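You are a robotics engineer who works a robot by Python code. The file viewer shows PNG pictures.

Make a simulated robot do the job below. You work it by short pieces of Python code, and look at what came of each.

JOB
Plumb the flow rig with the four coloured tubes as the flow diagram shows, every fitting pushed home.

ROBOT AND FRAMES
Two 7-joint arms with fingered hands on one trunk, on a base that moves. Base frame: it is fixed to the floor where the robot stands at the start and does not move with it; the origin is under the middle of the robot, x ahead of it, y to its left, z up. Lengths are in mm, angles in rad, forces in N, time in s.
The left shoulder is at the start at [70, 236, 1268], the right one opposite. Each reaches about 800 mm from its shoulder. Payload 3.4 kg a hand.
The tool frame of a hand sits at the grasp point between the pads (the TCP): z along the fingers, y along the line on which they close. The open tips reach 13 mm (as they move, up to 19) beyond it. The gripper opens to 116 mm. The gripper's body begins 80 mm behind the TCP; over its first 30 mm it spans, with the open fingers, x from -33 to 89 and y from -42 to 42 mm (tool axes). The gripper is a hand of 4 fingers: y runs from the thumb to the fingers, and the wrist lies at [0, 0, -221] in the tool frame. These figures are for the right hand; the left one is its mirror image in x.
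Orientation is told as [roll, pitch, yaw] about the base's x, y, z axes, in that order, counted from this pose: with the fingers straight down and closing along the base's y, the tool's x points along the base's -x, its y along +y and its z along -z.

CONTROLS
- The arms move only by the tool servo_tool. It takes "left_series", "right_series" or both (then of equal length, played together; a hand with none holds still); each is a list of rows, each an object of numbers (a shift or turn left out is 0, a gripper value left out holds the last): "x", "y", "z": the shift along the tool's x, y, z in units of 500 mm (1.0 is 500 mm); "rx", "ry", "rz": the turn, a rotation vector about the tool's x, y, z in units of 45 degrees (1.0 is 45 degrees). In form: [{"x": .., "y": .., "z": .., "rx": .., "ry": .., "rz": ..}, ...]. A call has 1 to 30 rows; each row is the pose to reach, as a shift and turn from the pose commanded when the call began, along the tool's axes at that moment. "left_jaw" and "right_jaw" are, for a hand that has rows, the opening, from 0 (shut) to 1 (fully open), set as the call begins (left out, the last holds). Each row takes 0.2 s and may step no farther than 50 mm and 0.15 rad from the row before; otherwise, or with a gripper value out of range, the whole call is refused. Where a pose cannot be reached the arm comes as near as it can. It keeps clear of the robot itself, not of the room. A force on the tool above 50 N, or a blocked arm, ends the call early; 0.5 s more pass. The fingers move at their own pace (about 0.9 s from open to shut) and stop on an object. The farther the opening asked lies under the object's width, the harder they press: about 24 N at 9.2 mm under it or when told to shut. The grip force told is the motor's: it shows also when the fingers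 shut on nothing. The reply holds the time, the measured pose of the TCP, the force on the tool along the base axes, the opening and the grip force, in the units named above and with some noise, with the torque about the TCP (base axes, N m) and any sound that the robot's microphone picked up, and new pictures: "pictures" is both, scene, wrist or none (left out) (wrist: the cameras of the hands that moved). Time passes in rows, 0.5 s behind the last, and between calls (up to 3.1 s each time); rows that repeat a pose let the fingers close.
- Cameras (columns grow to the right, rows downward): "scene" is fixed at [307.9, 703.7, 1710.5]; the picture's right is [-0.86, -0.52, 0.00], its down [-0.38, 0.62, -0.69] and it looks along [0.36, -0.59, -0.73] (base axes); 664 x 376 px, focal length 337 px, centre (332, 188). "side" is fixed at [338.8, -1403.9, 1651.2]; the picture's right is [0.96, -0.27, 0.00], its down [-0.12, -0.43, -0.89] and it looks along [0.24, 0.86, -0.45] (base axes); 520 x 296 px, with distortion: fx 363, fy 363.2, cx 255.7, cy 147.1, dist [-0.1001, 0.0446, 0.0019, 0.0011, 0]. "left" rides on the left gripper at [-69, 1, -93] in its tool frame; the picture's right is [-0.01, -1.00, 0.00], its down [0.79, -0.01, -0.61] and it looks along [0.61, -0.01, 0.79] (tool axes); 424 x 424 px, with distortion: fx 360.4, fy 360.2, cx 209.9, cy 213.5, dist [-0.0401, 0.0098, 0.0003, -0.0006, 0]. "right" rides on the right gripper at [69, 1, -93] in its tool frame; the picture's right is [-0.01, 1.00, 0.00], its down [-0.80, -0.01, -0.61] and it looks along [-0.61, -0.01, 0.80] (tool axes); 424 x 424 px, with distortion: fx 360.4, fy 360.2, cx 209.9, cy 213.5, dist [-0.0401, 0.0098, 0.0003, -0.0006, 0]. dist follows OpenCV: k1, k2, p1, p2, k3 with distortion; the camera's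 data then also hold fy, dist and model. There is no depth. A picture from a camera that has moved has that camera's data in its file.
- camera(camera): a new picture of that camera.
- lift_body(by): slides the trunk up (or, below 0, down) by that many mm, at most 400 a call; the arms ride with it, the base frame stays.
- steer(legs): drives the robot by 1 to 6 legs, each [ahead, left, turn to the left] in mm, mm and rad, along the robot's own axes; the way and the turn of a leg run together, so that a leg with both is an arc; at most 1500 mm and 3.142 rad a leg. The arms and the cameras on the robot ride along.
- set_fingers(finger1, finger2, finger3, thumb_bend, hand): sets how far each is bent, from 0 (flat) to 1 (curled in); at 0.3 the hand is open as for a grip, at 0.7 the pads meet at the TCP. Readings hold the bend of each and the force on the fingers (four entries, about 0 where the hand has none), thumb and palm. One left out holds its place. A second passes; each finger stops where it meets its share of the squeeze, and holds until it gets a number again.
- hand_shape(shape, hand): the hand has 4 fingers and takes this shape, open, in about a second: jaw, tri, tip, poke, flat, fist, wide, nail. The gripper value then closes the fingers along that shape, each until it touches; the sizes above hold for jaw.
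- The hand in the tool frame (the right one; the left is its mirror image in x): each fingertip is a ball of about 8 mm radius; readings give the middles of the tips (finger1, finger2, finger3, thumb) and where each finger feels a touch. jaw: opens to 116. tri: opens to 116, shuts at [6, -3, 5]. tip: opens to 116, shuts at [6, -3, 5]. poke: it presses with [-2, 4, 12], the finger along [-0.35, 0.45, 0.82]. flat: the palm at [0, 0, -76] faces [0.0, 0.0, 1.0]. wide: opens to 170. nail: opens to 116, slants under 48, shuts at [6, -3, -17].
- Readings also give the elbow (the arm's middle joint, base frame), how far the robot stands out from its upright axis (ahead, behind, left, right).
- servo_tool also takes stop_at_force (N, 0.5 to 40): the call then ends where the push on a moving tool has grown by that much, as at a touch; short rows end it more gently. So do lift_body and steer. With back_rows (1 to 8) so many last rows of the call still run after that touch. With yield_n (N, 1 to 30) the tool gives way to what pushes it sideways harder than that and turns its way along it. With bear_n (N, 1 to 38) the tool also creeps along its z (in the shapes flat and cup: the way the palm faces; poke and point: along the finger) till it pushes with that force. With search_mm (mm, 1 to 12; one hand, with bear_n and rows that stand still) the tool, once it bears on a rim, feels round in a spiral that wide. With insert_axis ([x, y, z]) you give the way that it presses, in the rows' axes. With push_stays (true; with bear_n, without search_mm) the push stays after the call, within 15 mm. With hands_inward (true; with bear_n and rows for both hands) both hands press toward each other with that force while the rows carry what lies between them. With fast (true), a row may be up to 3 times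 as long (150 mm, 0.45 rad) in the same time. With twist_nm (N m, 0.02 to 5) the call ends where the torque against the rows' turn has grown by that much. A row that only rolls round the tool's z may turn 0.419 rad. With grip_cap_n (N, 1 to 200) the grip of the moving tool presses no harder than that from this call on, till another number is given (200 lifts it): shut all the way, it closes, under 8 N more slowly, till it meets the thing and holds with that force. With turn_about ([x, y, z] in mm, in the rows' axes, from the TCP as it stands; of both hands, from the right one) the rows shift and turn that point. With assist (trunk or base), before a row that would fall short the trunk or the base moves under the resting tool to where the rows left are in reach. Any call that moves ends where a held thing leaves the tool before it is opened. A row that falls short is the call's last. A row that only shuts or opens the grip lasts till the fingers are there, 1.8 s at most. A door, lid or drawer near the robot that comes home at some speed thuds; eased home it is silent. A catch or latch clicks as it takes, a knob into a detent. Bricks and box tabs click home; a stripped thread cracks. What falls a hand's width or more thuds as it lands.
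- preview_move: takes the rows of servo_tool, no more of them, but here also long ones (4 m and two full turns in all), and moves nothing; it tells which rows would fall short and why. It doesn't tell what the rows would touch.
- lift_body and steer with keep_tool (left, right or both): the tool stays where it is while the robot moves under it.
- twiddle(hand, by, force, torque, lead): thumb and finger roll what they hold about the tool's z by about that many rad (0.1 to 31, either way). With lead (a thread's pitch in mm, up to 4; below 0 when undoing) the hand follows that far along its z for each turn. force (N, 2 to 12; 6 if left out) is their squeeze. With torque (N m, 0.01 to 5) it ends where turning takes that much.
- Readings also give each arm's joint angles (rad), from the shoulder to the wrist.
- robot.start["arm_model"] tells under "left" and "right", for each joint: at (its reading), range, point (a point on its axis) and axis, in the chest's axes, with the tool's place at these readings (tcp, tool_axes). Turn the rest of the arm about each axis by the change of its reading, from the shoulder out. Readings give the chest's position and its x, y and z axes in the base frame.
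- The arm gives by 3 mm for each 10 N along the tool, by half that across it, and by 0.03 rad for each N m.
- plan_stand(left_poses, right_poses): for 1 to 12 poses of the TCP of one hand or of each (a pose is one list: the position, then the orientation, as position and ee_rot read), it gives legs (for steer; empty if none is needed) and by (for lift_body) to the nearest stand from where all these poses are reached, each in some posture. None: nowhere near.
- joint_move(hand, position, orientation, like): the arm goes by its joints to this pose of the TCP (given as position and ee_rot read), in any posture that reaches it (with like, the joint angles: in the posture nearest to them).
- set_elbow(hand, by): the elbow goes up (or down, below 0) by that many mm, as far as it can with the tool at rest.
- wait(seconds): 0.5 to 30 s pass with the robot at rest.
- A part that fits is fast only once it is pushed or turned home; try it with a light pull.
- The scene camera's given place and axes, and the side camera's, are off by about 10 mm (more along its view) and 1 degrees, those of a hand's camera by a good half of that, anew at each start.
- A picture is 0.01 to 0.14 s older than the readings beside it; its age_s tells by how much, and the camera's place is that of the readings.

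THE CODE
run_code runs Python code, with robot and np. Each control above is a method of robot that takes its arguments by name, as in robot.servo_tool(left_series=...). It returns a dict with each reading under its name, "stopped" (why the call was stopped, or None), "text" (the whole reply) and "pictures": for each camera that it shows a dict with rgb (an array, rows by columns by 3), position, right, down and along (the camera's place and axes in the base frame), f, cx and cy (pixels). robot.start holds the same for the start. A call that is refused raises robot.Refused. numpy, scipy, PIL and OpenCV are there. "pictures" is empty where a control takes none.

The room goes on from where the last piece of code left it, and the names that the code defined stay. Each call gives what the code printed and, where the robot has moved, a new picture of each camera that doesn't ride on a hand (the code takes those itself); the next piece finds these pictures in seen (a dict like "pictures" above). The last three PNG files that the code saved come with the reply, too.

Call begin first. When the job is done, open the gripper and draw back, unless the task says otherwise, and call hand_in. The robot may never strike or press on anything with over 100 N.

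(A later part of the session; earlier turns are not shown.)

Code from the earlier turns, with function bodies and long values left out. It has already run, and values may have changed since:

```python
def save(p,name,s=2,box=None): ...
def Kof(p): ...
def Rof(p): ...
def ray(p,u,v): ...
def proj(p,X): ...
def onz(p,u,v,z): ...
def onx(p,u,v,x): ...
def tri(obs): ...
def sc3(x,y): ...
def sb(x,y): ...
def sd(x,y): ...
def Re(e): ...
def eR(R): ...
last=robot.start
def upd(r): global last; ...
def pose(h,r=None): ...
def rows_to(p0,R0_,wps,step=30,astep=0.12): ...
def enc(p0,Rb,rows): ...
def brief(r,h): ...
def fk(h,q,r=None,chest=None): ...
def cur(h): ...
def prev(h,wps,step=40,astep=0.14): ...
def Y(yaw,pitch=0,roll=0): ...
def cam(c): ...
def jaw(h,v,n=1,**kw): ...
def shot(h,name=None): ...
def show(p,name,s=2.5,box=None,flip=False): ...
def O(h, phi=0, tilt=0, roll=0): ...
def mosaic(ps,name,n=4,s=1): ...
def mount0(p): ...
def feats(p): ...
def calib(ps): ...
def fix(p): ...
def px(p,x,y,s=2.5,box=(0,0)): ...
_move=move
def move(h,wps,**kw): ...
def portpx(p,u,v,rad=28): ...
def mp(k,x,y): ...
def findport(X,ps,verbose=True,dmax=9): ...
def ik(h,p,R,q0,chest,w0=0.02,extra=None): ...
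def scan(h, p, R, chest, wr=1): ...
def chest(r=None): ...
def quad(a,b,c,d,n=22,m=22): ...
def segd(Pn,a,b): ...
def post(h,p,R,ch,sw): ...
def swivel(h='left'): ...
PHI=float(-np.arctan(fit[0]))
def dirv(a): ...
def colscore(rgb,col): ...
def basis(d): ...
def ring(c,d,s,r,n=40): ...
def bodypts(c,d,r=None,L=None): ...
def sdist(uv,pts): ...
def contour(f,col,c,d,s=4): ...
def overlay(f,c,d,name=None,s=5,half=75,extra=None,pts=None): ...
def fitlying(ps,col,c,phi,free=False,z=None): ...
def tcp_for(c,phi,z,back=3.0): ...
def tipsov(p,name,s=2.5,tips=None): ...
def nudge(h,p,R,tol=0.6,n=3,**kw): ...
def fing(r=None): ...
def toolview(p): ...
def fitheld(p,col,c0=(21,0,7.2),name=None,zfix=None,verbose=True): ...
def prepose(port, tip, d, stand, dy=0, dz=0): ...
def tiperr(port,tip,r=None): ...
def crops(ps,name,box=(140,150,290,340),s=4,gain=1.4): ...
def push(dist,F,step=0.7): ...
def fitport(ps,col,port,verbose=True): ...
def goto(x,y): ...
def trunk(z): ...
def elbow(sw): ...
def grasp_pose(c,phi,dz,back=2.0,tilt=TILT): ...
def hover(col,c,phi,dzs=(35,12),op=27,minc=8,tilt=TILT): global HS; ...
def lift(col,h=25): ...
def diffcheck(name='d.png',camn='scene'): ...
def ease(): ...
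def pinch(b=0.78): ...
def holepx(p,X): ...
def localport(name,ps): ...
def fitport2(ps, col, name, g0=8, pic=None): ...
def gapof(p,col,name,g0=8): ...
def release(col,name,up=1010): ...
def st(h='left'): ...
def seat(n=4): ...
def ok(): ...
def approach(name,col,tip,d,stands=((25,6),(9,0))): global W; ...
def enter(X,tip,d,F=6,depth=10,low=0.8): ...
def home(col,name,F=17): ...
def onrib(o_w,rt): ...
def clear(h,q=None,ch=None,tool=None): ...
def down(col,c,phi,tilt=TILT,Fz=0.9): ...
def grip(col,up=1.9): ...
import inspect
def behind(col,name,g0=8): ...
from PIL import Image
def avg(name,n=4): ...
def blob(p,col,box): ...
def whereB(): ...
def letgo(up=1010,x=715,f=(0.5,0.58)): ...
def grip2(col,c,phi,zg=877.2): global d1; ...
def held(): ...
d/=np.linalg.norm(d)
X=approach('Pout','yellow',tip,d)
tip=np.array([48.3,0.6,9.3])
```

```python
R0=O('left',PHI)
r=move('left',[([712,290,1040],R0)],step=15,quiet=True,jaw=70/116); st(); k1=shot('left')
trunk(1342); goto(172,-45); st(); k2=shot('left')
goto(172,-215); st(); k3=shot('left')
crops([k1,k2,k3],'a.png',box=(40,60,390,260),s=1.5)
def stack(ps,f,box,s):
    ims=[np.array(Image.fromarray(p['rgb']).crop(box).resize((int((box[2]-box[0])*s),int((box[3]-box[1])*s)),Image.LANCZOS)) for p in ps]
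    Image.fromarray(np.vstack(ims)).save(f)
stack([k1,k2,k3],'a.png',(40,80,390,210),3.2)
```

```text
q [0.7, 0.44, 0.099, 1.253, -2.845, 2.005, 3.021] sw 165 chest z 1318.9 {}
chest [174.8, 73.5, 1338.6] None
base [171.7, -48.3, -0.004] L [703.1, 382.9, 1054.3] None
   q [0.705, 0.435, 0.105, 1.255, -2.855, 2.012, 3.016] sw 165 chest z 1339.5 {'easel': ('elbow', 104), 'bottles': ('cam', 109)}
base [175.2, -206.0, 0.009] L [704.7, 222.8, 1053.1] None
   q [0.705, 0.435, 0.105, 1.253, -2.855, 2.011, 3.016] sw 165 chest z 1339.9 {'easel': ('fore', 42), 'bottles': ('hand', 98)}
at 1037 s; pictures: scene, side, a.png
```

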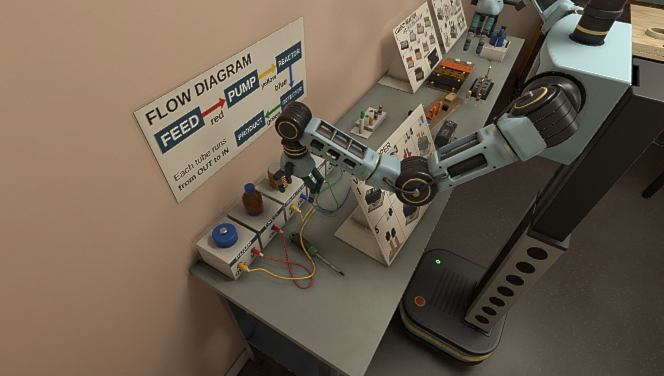

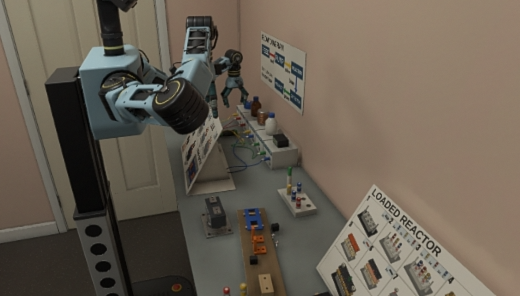

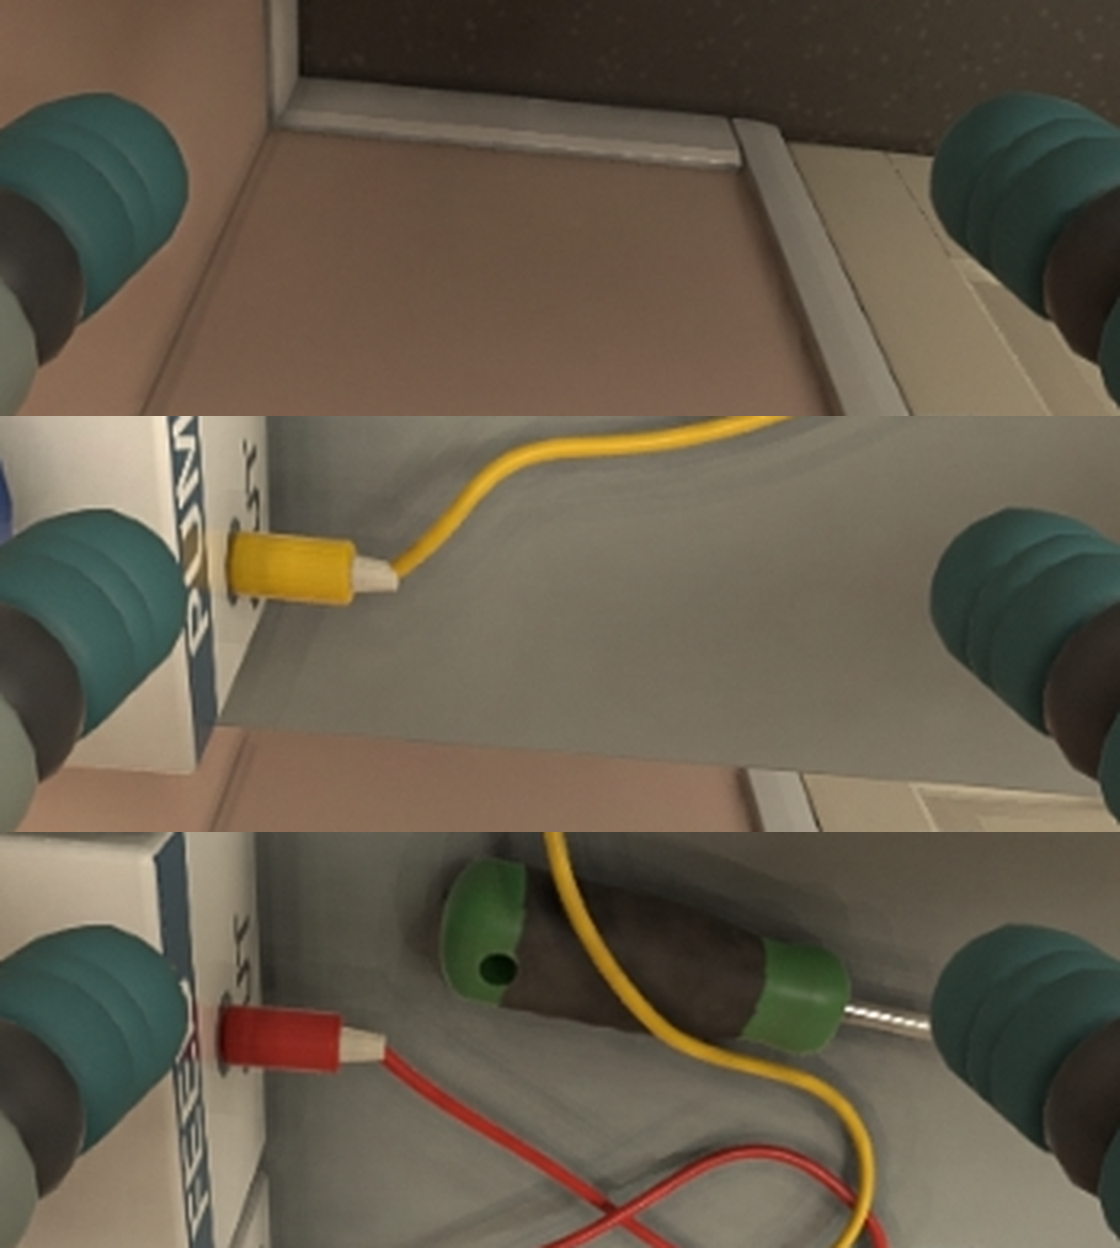

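```python
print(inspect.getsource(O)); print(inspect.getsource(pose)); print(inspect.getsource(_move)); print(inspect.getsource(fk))
print(R0); print(last['text'])
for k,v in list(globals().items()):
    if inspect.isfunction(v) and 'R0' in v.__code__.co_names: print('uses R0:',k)
sc=cam('scene'); s0=robot.start['pictures']['scene']
crops([s0,sc],'b.png',box=(280,80,500,300),s=3.4)
```

```text
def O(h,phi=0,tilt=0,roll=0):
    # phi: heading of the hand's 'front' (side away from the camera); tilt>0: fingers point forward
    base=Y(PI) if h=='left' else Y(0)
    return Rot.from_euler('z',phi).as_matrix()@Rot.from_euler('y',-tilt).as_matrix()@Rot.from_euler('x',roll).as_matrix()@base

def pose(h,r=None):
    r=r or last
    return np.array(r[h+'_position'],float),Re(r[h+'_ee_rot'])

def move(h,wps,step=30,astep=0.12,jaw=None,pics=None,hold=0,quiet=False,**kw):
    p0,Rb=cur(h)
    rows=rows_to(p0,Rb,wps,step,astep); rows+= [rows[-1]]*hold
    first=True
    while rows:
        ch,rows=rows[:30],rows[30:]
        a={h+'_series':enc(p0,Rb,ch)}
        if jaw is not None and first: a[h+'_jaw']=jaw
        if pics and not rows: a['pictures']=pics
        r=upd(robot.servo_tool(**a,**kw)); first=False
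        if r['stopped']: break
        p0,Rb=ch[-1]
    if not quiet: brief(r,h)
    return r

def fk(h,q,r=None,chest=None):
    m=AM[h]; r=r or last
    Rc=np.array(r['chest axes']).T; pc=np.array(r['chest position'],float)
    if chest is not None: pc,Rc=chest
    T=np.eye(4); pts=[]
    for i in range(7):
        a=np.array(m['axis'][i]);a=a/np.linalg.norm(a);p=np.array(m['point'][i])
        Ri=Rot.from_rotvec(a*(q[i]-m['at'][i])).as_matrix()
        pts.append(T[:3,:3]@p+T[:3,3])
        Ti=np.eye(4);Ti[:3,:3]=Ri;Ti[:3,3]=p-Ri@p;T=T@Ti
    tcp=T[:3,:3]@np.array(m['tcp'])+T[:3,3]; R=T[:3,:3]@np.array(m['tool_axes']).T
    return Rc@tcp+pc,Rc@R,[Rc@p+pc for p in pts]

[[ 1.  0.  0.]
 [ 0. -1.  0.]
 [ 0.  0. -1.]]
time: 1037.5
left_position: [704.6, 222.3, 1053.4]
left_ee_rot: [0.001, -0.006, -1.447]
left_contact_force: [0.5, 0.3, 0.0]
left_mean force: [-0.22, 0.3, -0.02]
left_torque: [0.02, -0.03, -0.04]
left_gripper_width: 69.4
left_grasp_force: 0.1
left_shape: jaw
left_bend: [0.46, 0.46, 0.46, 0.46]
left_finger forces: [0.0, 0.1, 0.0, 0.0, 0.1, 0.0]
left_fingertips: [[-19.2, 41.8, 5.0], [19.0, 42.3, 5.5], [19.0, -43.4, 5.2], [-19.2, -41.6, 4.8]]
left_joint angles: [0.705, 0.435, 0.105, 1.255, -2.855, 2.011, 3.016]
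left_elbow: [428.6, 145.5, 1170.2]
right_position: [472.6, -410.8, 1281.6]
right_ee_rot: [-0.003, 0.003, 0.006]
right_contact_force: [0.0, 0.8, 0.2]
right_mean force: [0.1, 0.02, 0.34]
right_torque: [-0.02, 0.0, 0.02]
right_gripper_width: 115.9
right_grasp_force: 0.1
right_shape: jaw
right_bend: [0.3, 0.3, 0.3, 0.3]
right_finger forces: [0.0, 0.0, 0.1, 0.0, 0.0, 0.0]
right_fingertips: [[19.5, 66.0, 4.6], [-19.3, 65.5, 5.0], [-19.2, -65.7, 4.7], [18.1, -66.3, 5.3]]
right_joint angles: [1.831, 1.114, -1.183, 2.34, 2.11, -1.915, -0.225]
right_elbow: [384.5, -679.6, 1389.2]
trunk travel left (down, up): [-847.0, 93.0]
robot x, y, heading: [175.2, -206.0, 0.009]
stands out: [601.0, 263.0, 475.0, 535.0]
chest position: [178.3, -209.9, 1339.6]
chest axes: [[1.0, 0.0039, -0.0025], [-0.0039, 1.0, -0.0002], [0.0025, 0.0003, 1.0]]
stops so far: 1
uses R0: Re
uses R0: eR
at 1037 s; pictures: b.png
```

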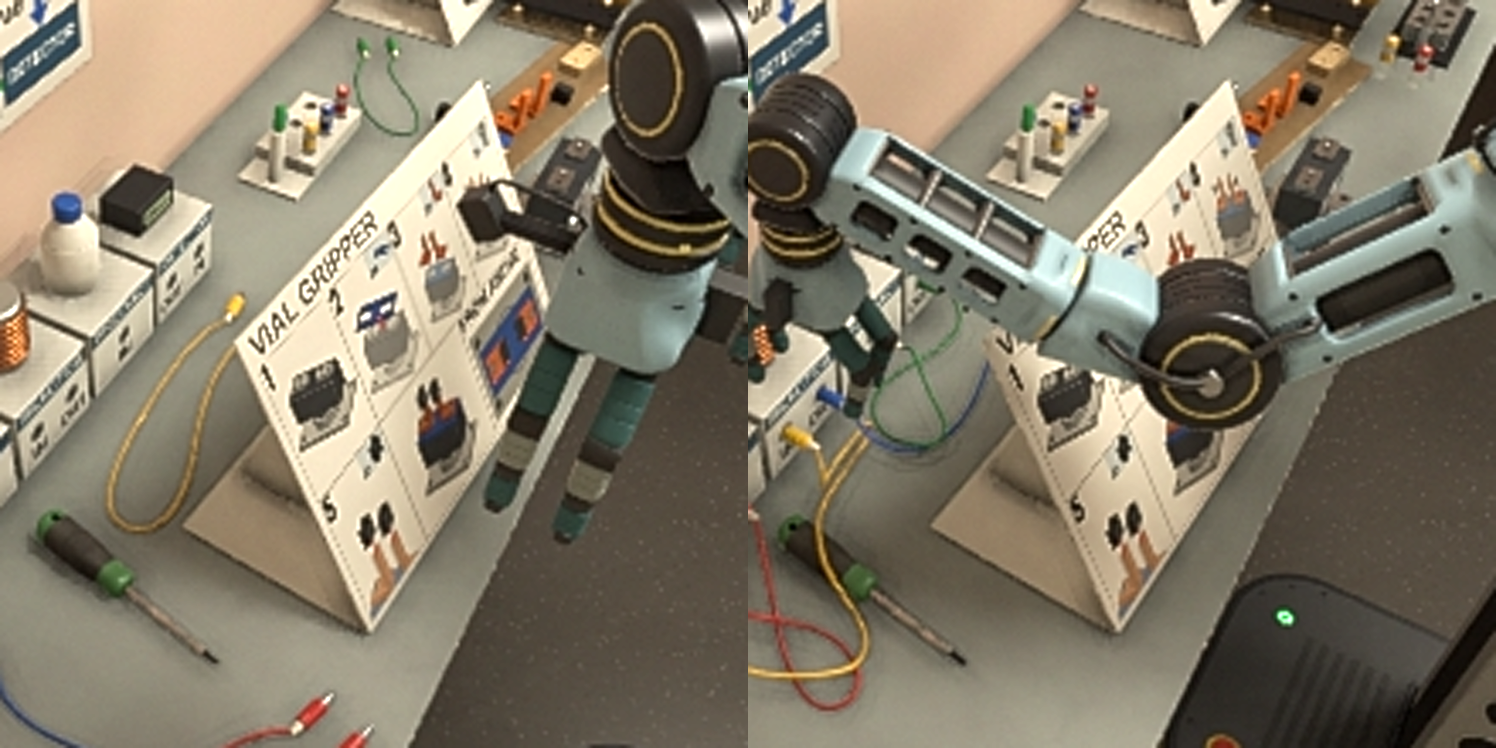

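```python
R0=np.diag([-1.,1.,-1.])
p,R=pose('left'); pf,Rf,_=fk('left',last['left_joint angles']); print('check',np.abs(R-Rf).max().round(3),(p-pf).round(1))
trunk(1425); st(); print(clear('left'))
k4=shot('left'); show(k4,'a.png',2)
```

```text
check 0.003 [ 2.7 -0.2 -1.1]
chest [179.3, -209.9, 1425.1] None
   q [0.705, 0.431, 0.108, 1.257, -2.859, 2.014, 3.014] sw 166 chest z 1425.1 {'easel': ('knuckle', 84)}
{'easel': ('knuckle', 84), 'mods': ('hand', 248), 'bottles': ('hand', 167), 'easel2': ('cam', 854), 'wall': ('wrist', 157), 'rack': ('cam', 503)}
at 1040 s; pictures: scene, side, a.png
```

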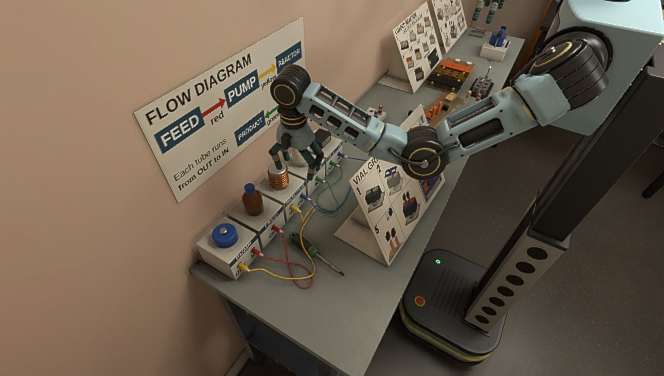

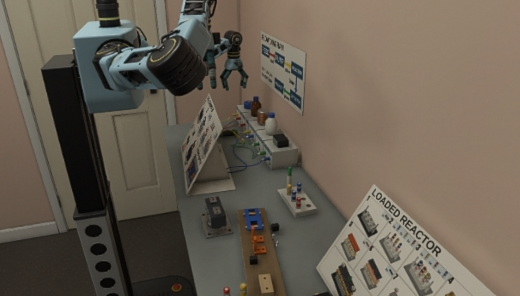

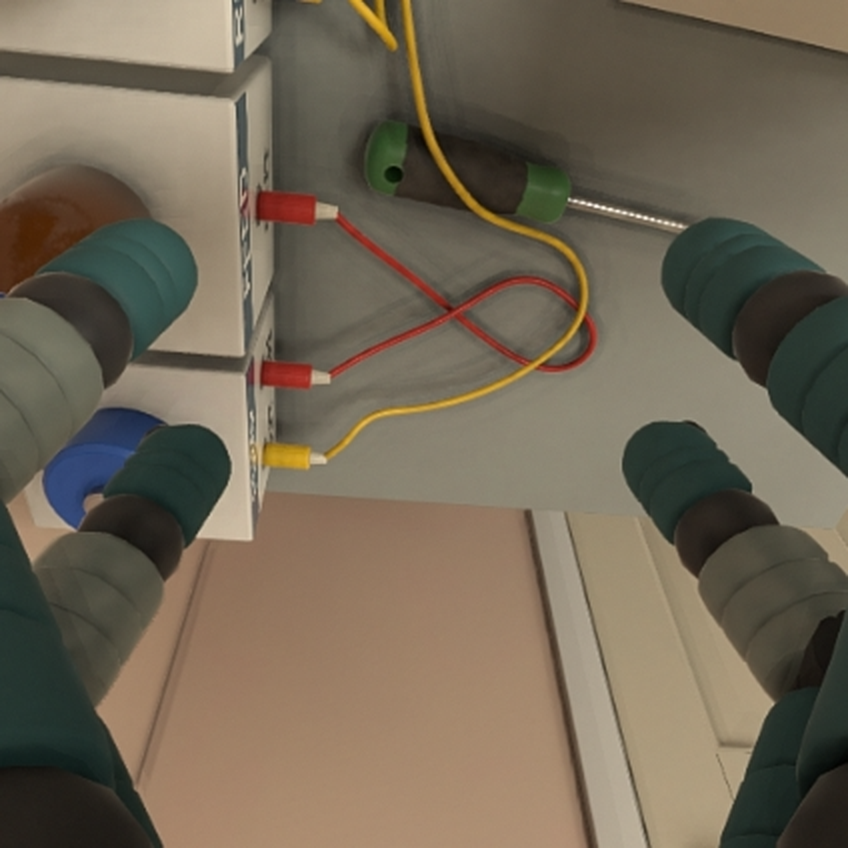

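```python
ch=chest(); okk=True
for dy in (-80,-160,-240,-320):
    cl=clear('left',last['left_joint angles'],(ch[0]+[0,dy,0],ch[1])); cr=clear('right',last['right_joint angles'],(ch[0]+[0,dy,0],ch[1]))
    print(dy,min(cl.items(),key=lambda t:t[1][1]),min(cr.items(),key=lambda t:t[1][1])); okk&=min(v[1] for v in list(cl.values())+list(cr.values()))>50
if okk:
    goto(175,-370); st(); k5=shot('left'); show(k5,'a.png',2)
```

```text
-80 ('easel', ('knuckle', 81)) ('easel', ('knuckle', 338))
-160 ('easel', ('knuckle', 85)) ('wall', ('wrist', 388))
-240 ('easel', ('knuckle', 89)) ('wall', ('wrist', 388))
-320 ('easel', ('knuckle', 93)) ('wall', ('wrist', 388))
base [173.1, -375.9, -0.011] L [706.8, 58.2, 1136.3] None
   q [0.705, 0.431, 0.108, 1.257, -2.859, 2.014, 3.014] sw 166 chest z 1425.2 {'easel': ('knuckle', 86)}
at 1042 s; pictures: scene, side, a.png
```

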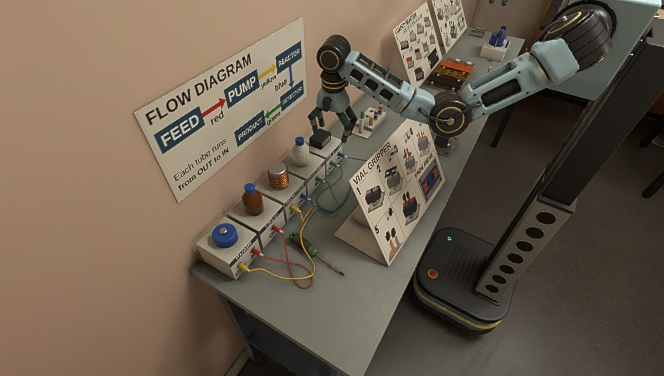

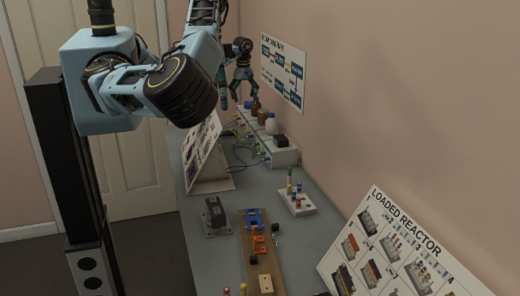

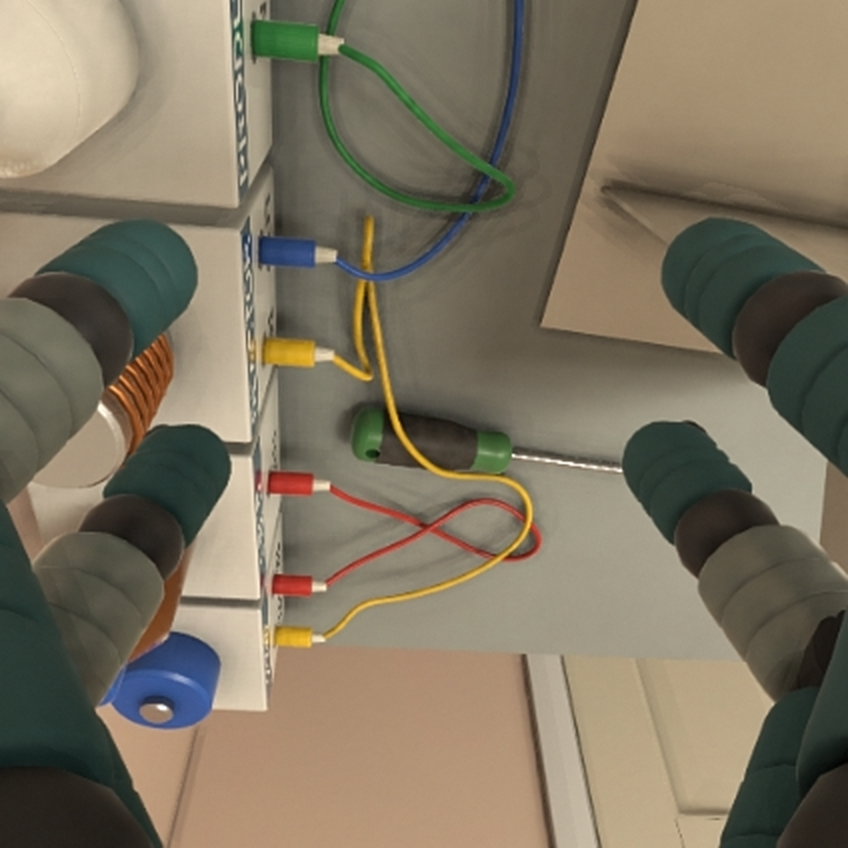

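```python
goto(165,60); st()
goto(-100,60); st()
upd(robot.servo_tool(left_series=[{}]*5,left_jaw=1.0)); print(last['left_position'],last['left_gripper_width'],last['right_position'],last['right_gripper_width'],[l for l in last['text'].split('\n') if 'stops' in l])
sc=avg('scene'); sd=avg('side')
crops([s0,sc],'b.png',box=(180,20,520,376),s=2.3)
crops([robot.start['pictures']['side'],sd],'a.png',box=(140,80,420,296),s=2.8)
crops([sc],'c.png',box=(190,120,400,310),s=5.5)
```

```text
base [158.4, 52.5, 0.006] L [687.4, 483.6, 1137.9] None
   q [0.705, 0.431, 0.108, 1.257, -2.859, 2.014, 3.014] sw 165 chest z 1425.9 {}
base [-97.4, 58.5, -0.006] L [435.9, 489.0, 1136.2] None
   q [0.705, 0.431, 0.108, 1.255, -2.859, 2.014, 3.014] sw 166 chest z 1424.9 {}
[433.5, 490.5, 1139.5] 115.9 [200.0, -142.5, 1367.3] 115.9 ['stops so far: 1']
at 1049 s; pictures: scene, side, b.png, a.png, c.png
```

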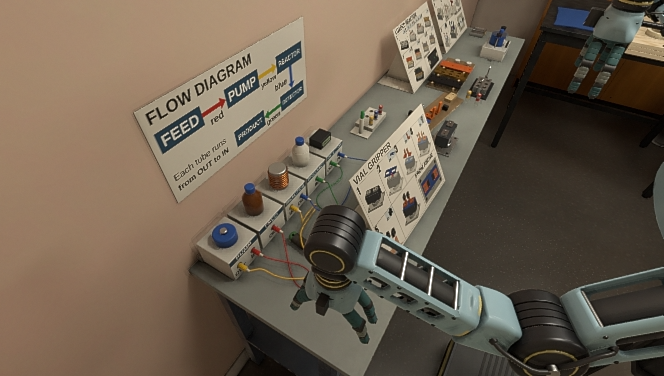

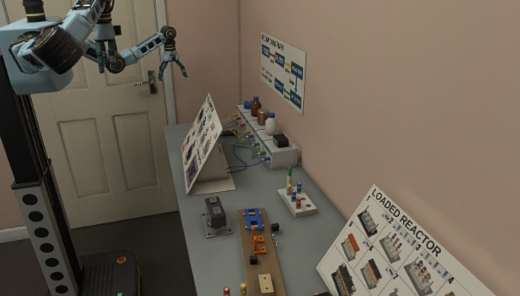

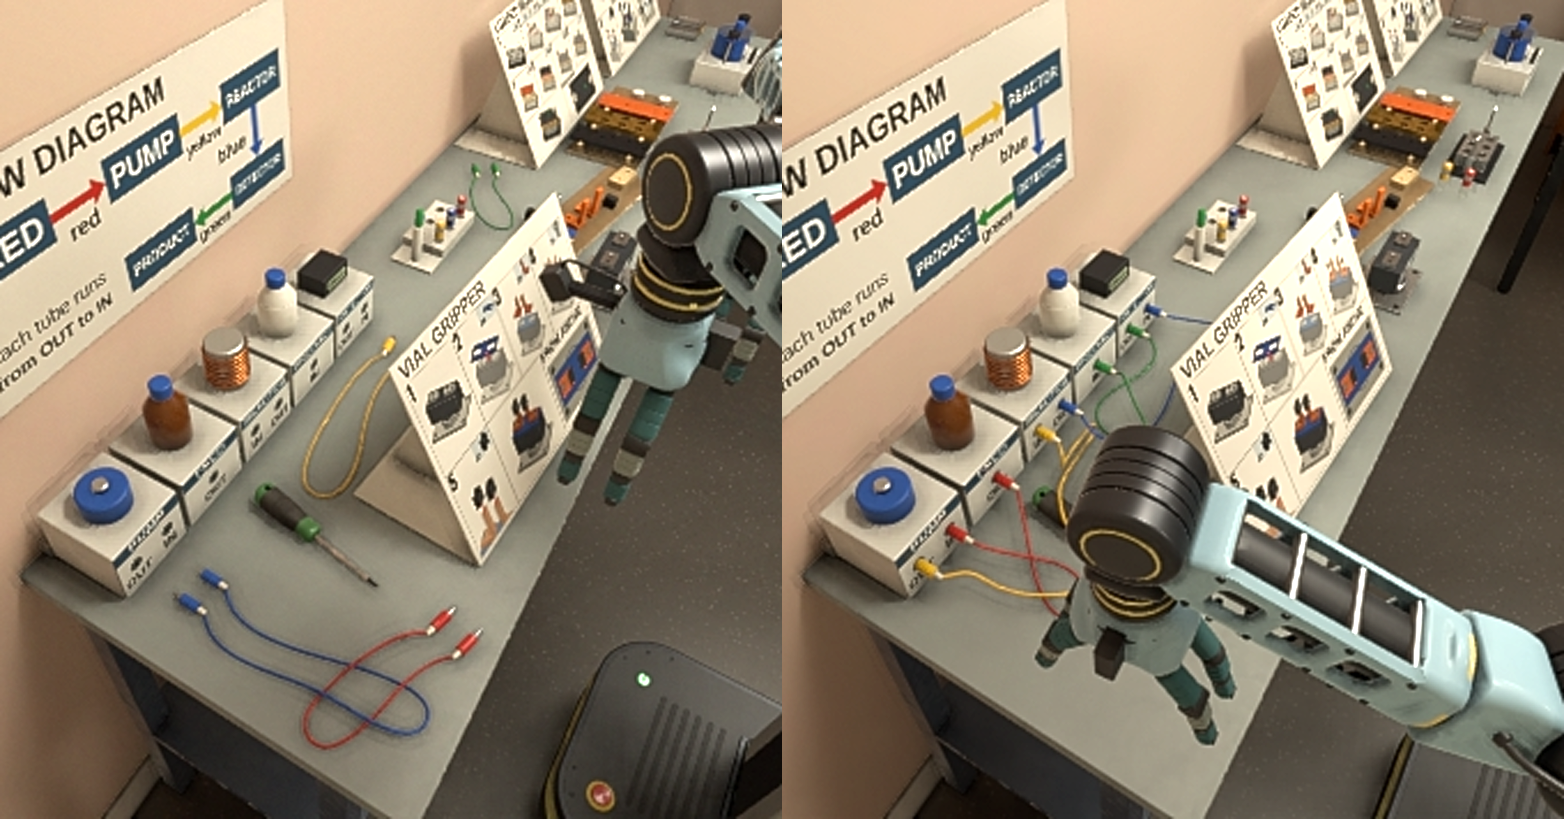

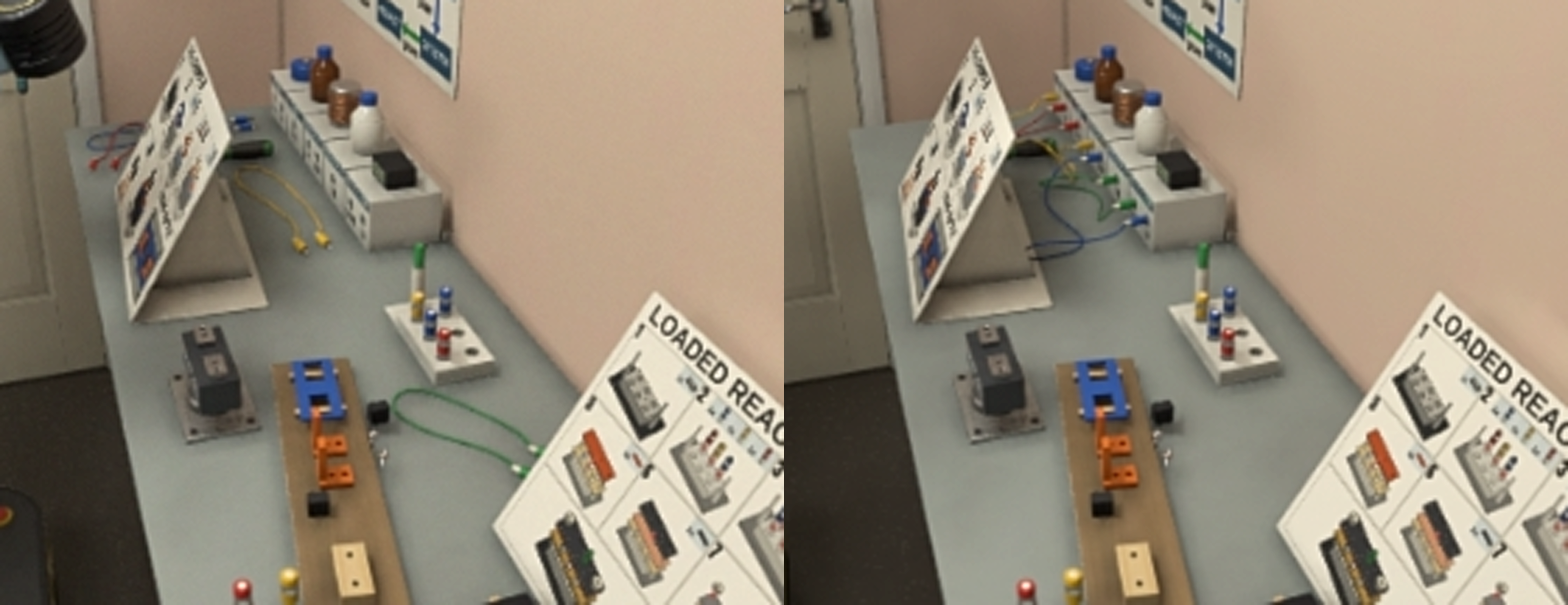

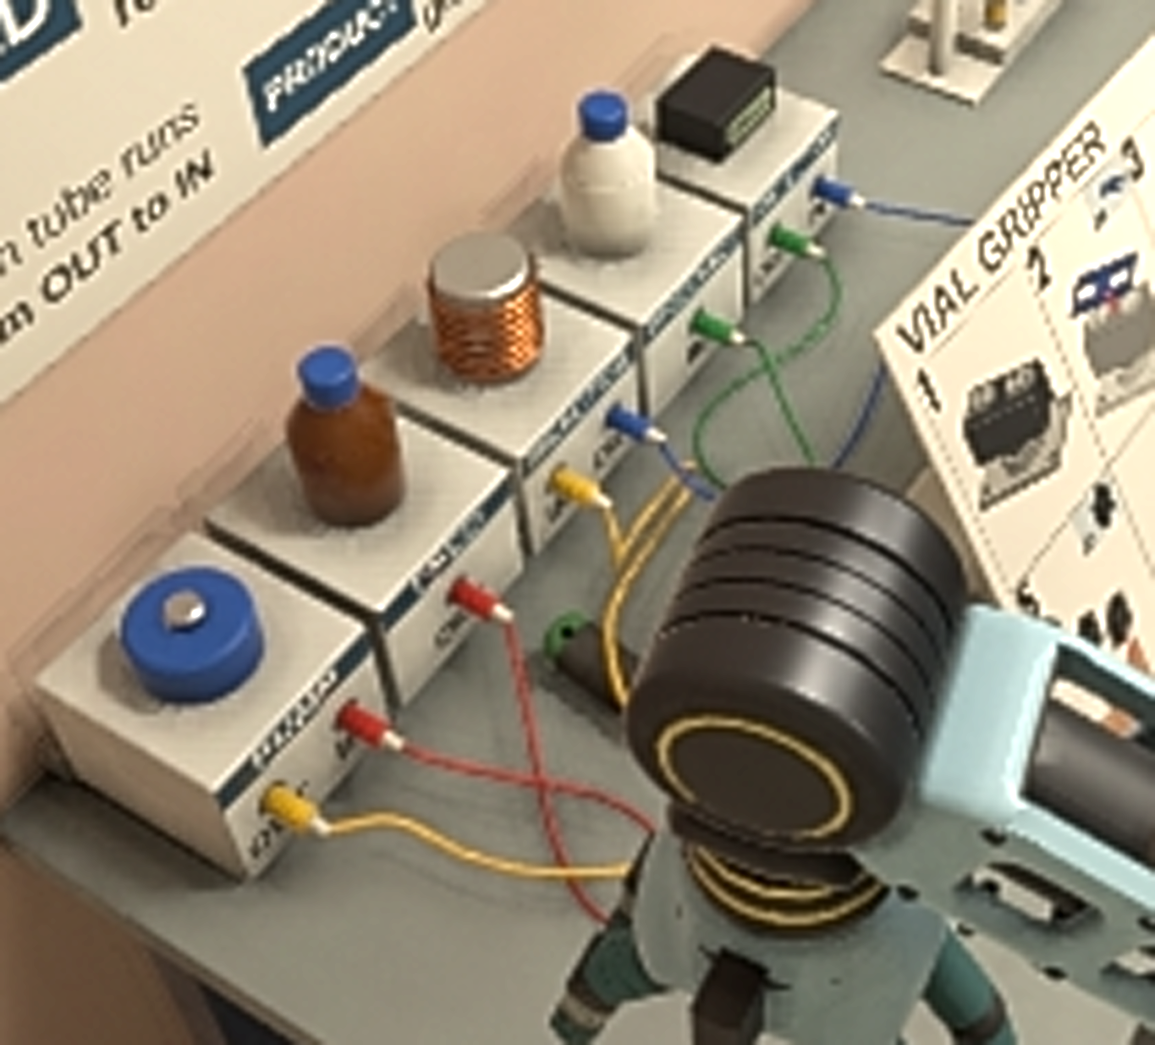

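Request:
hand_in()

```text
Handed in.
```

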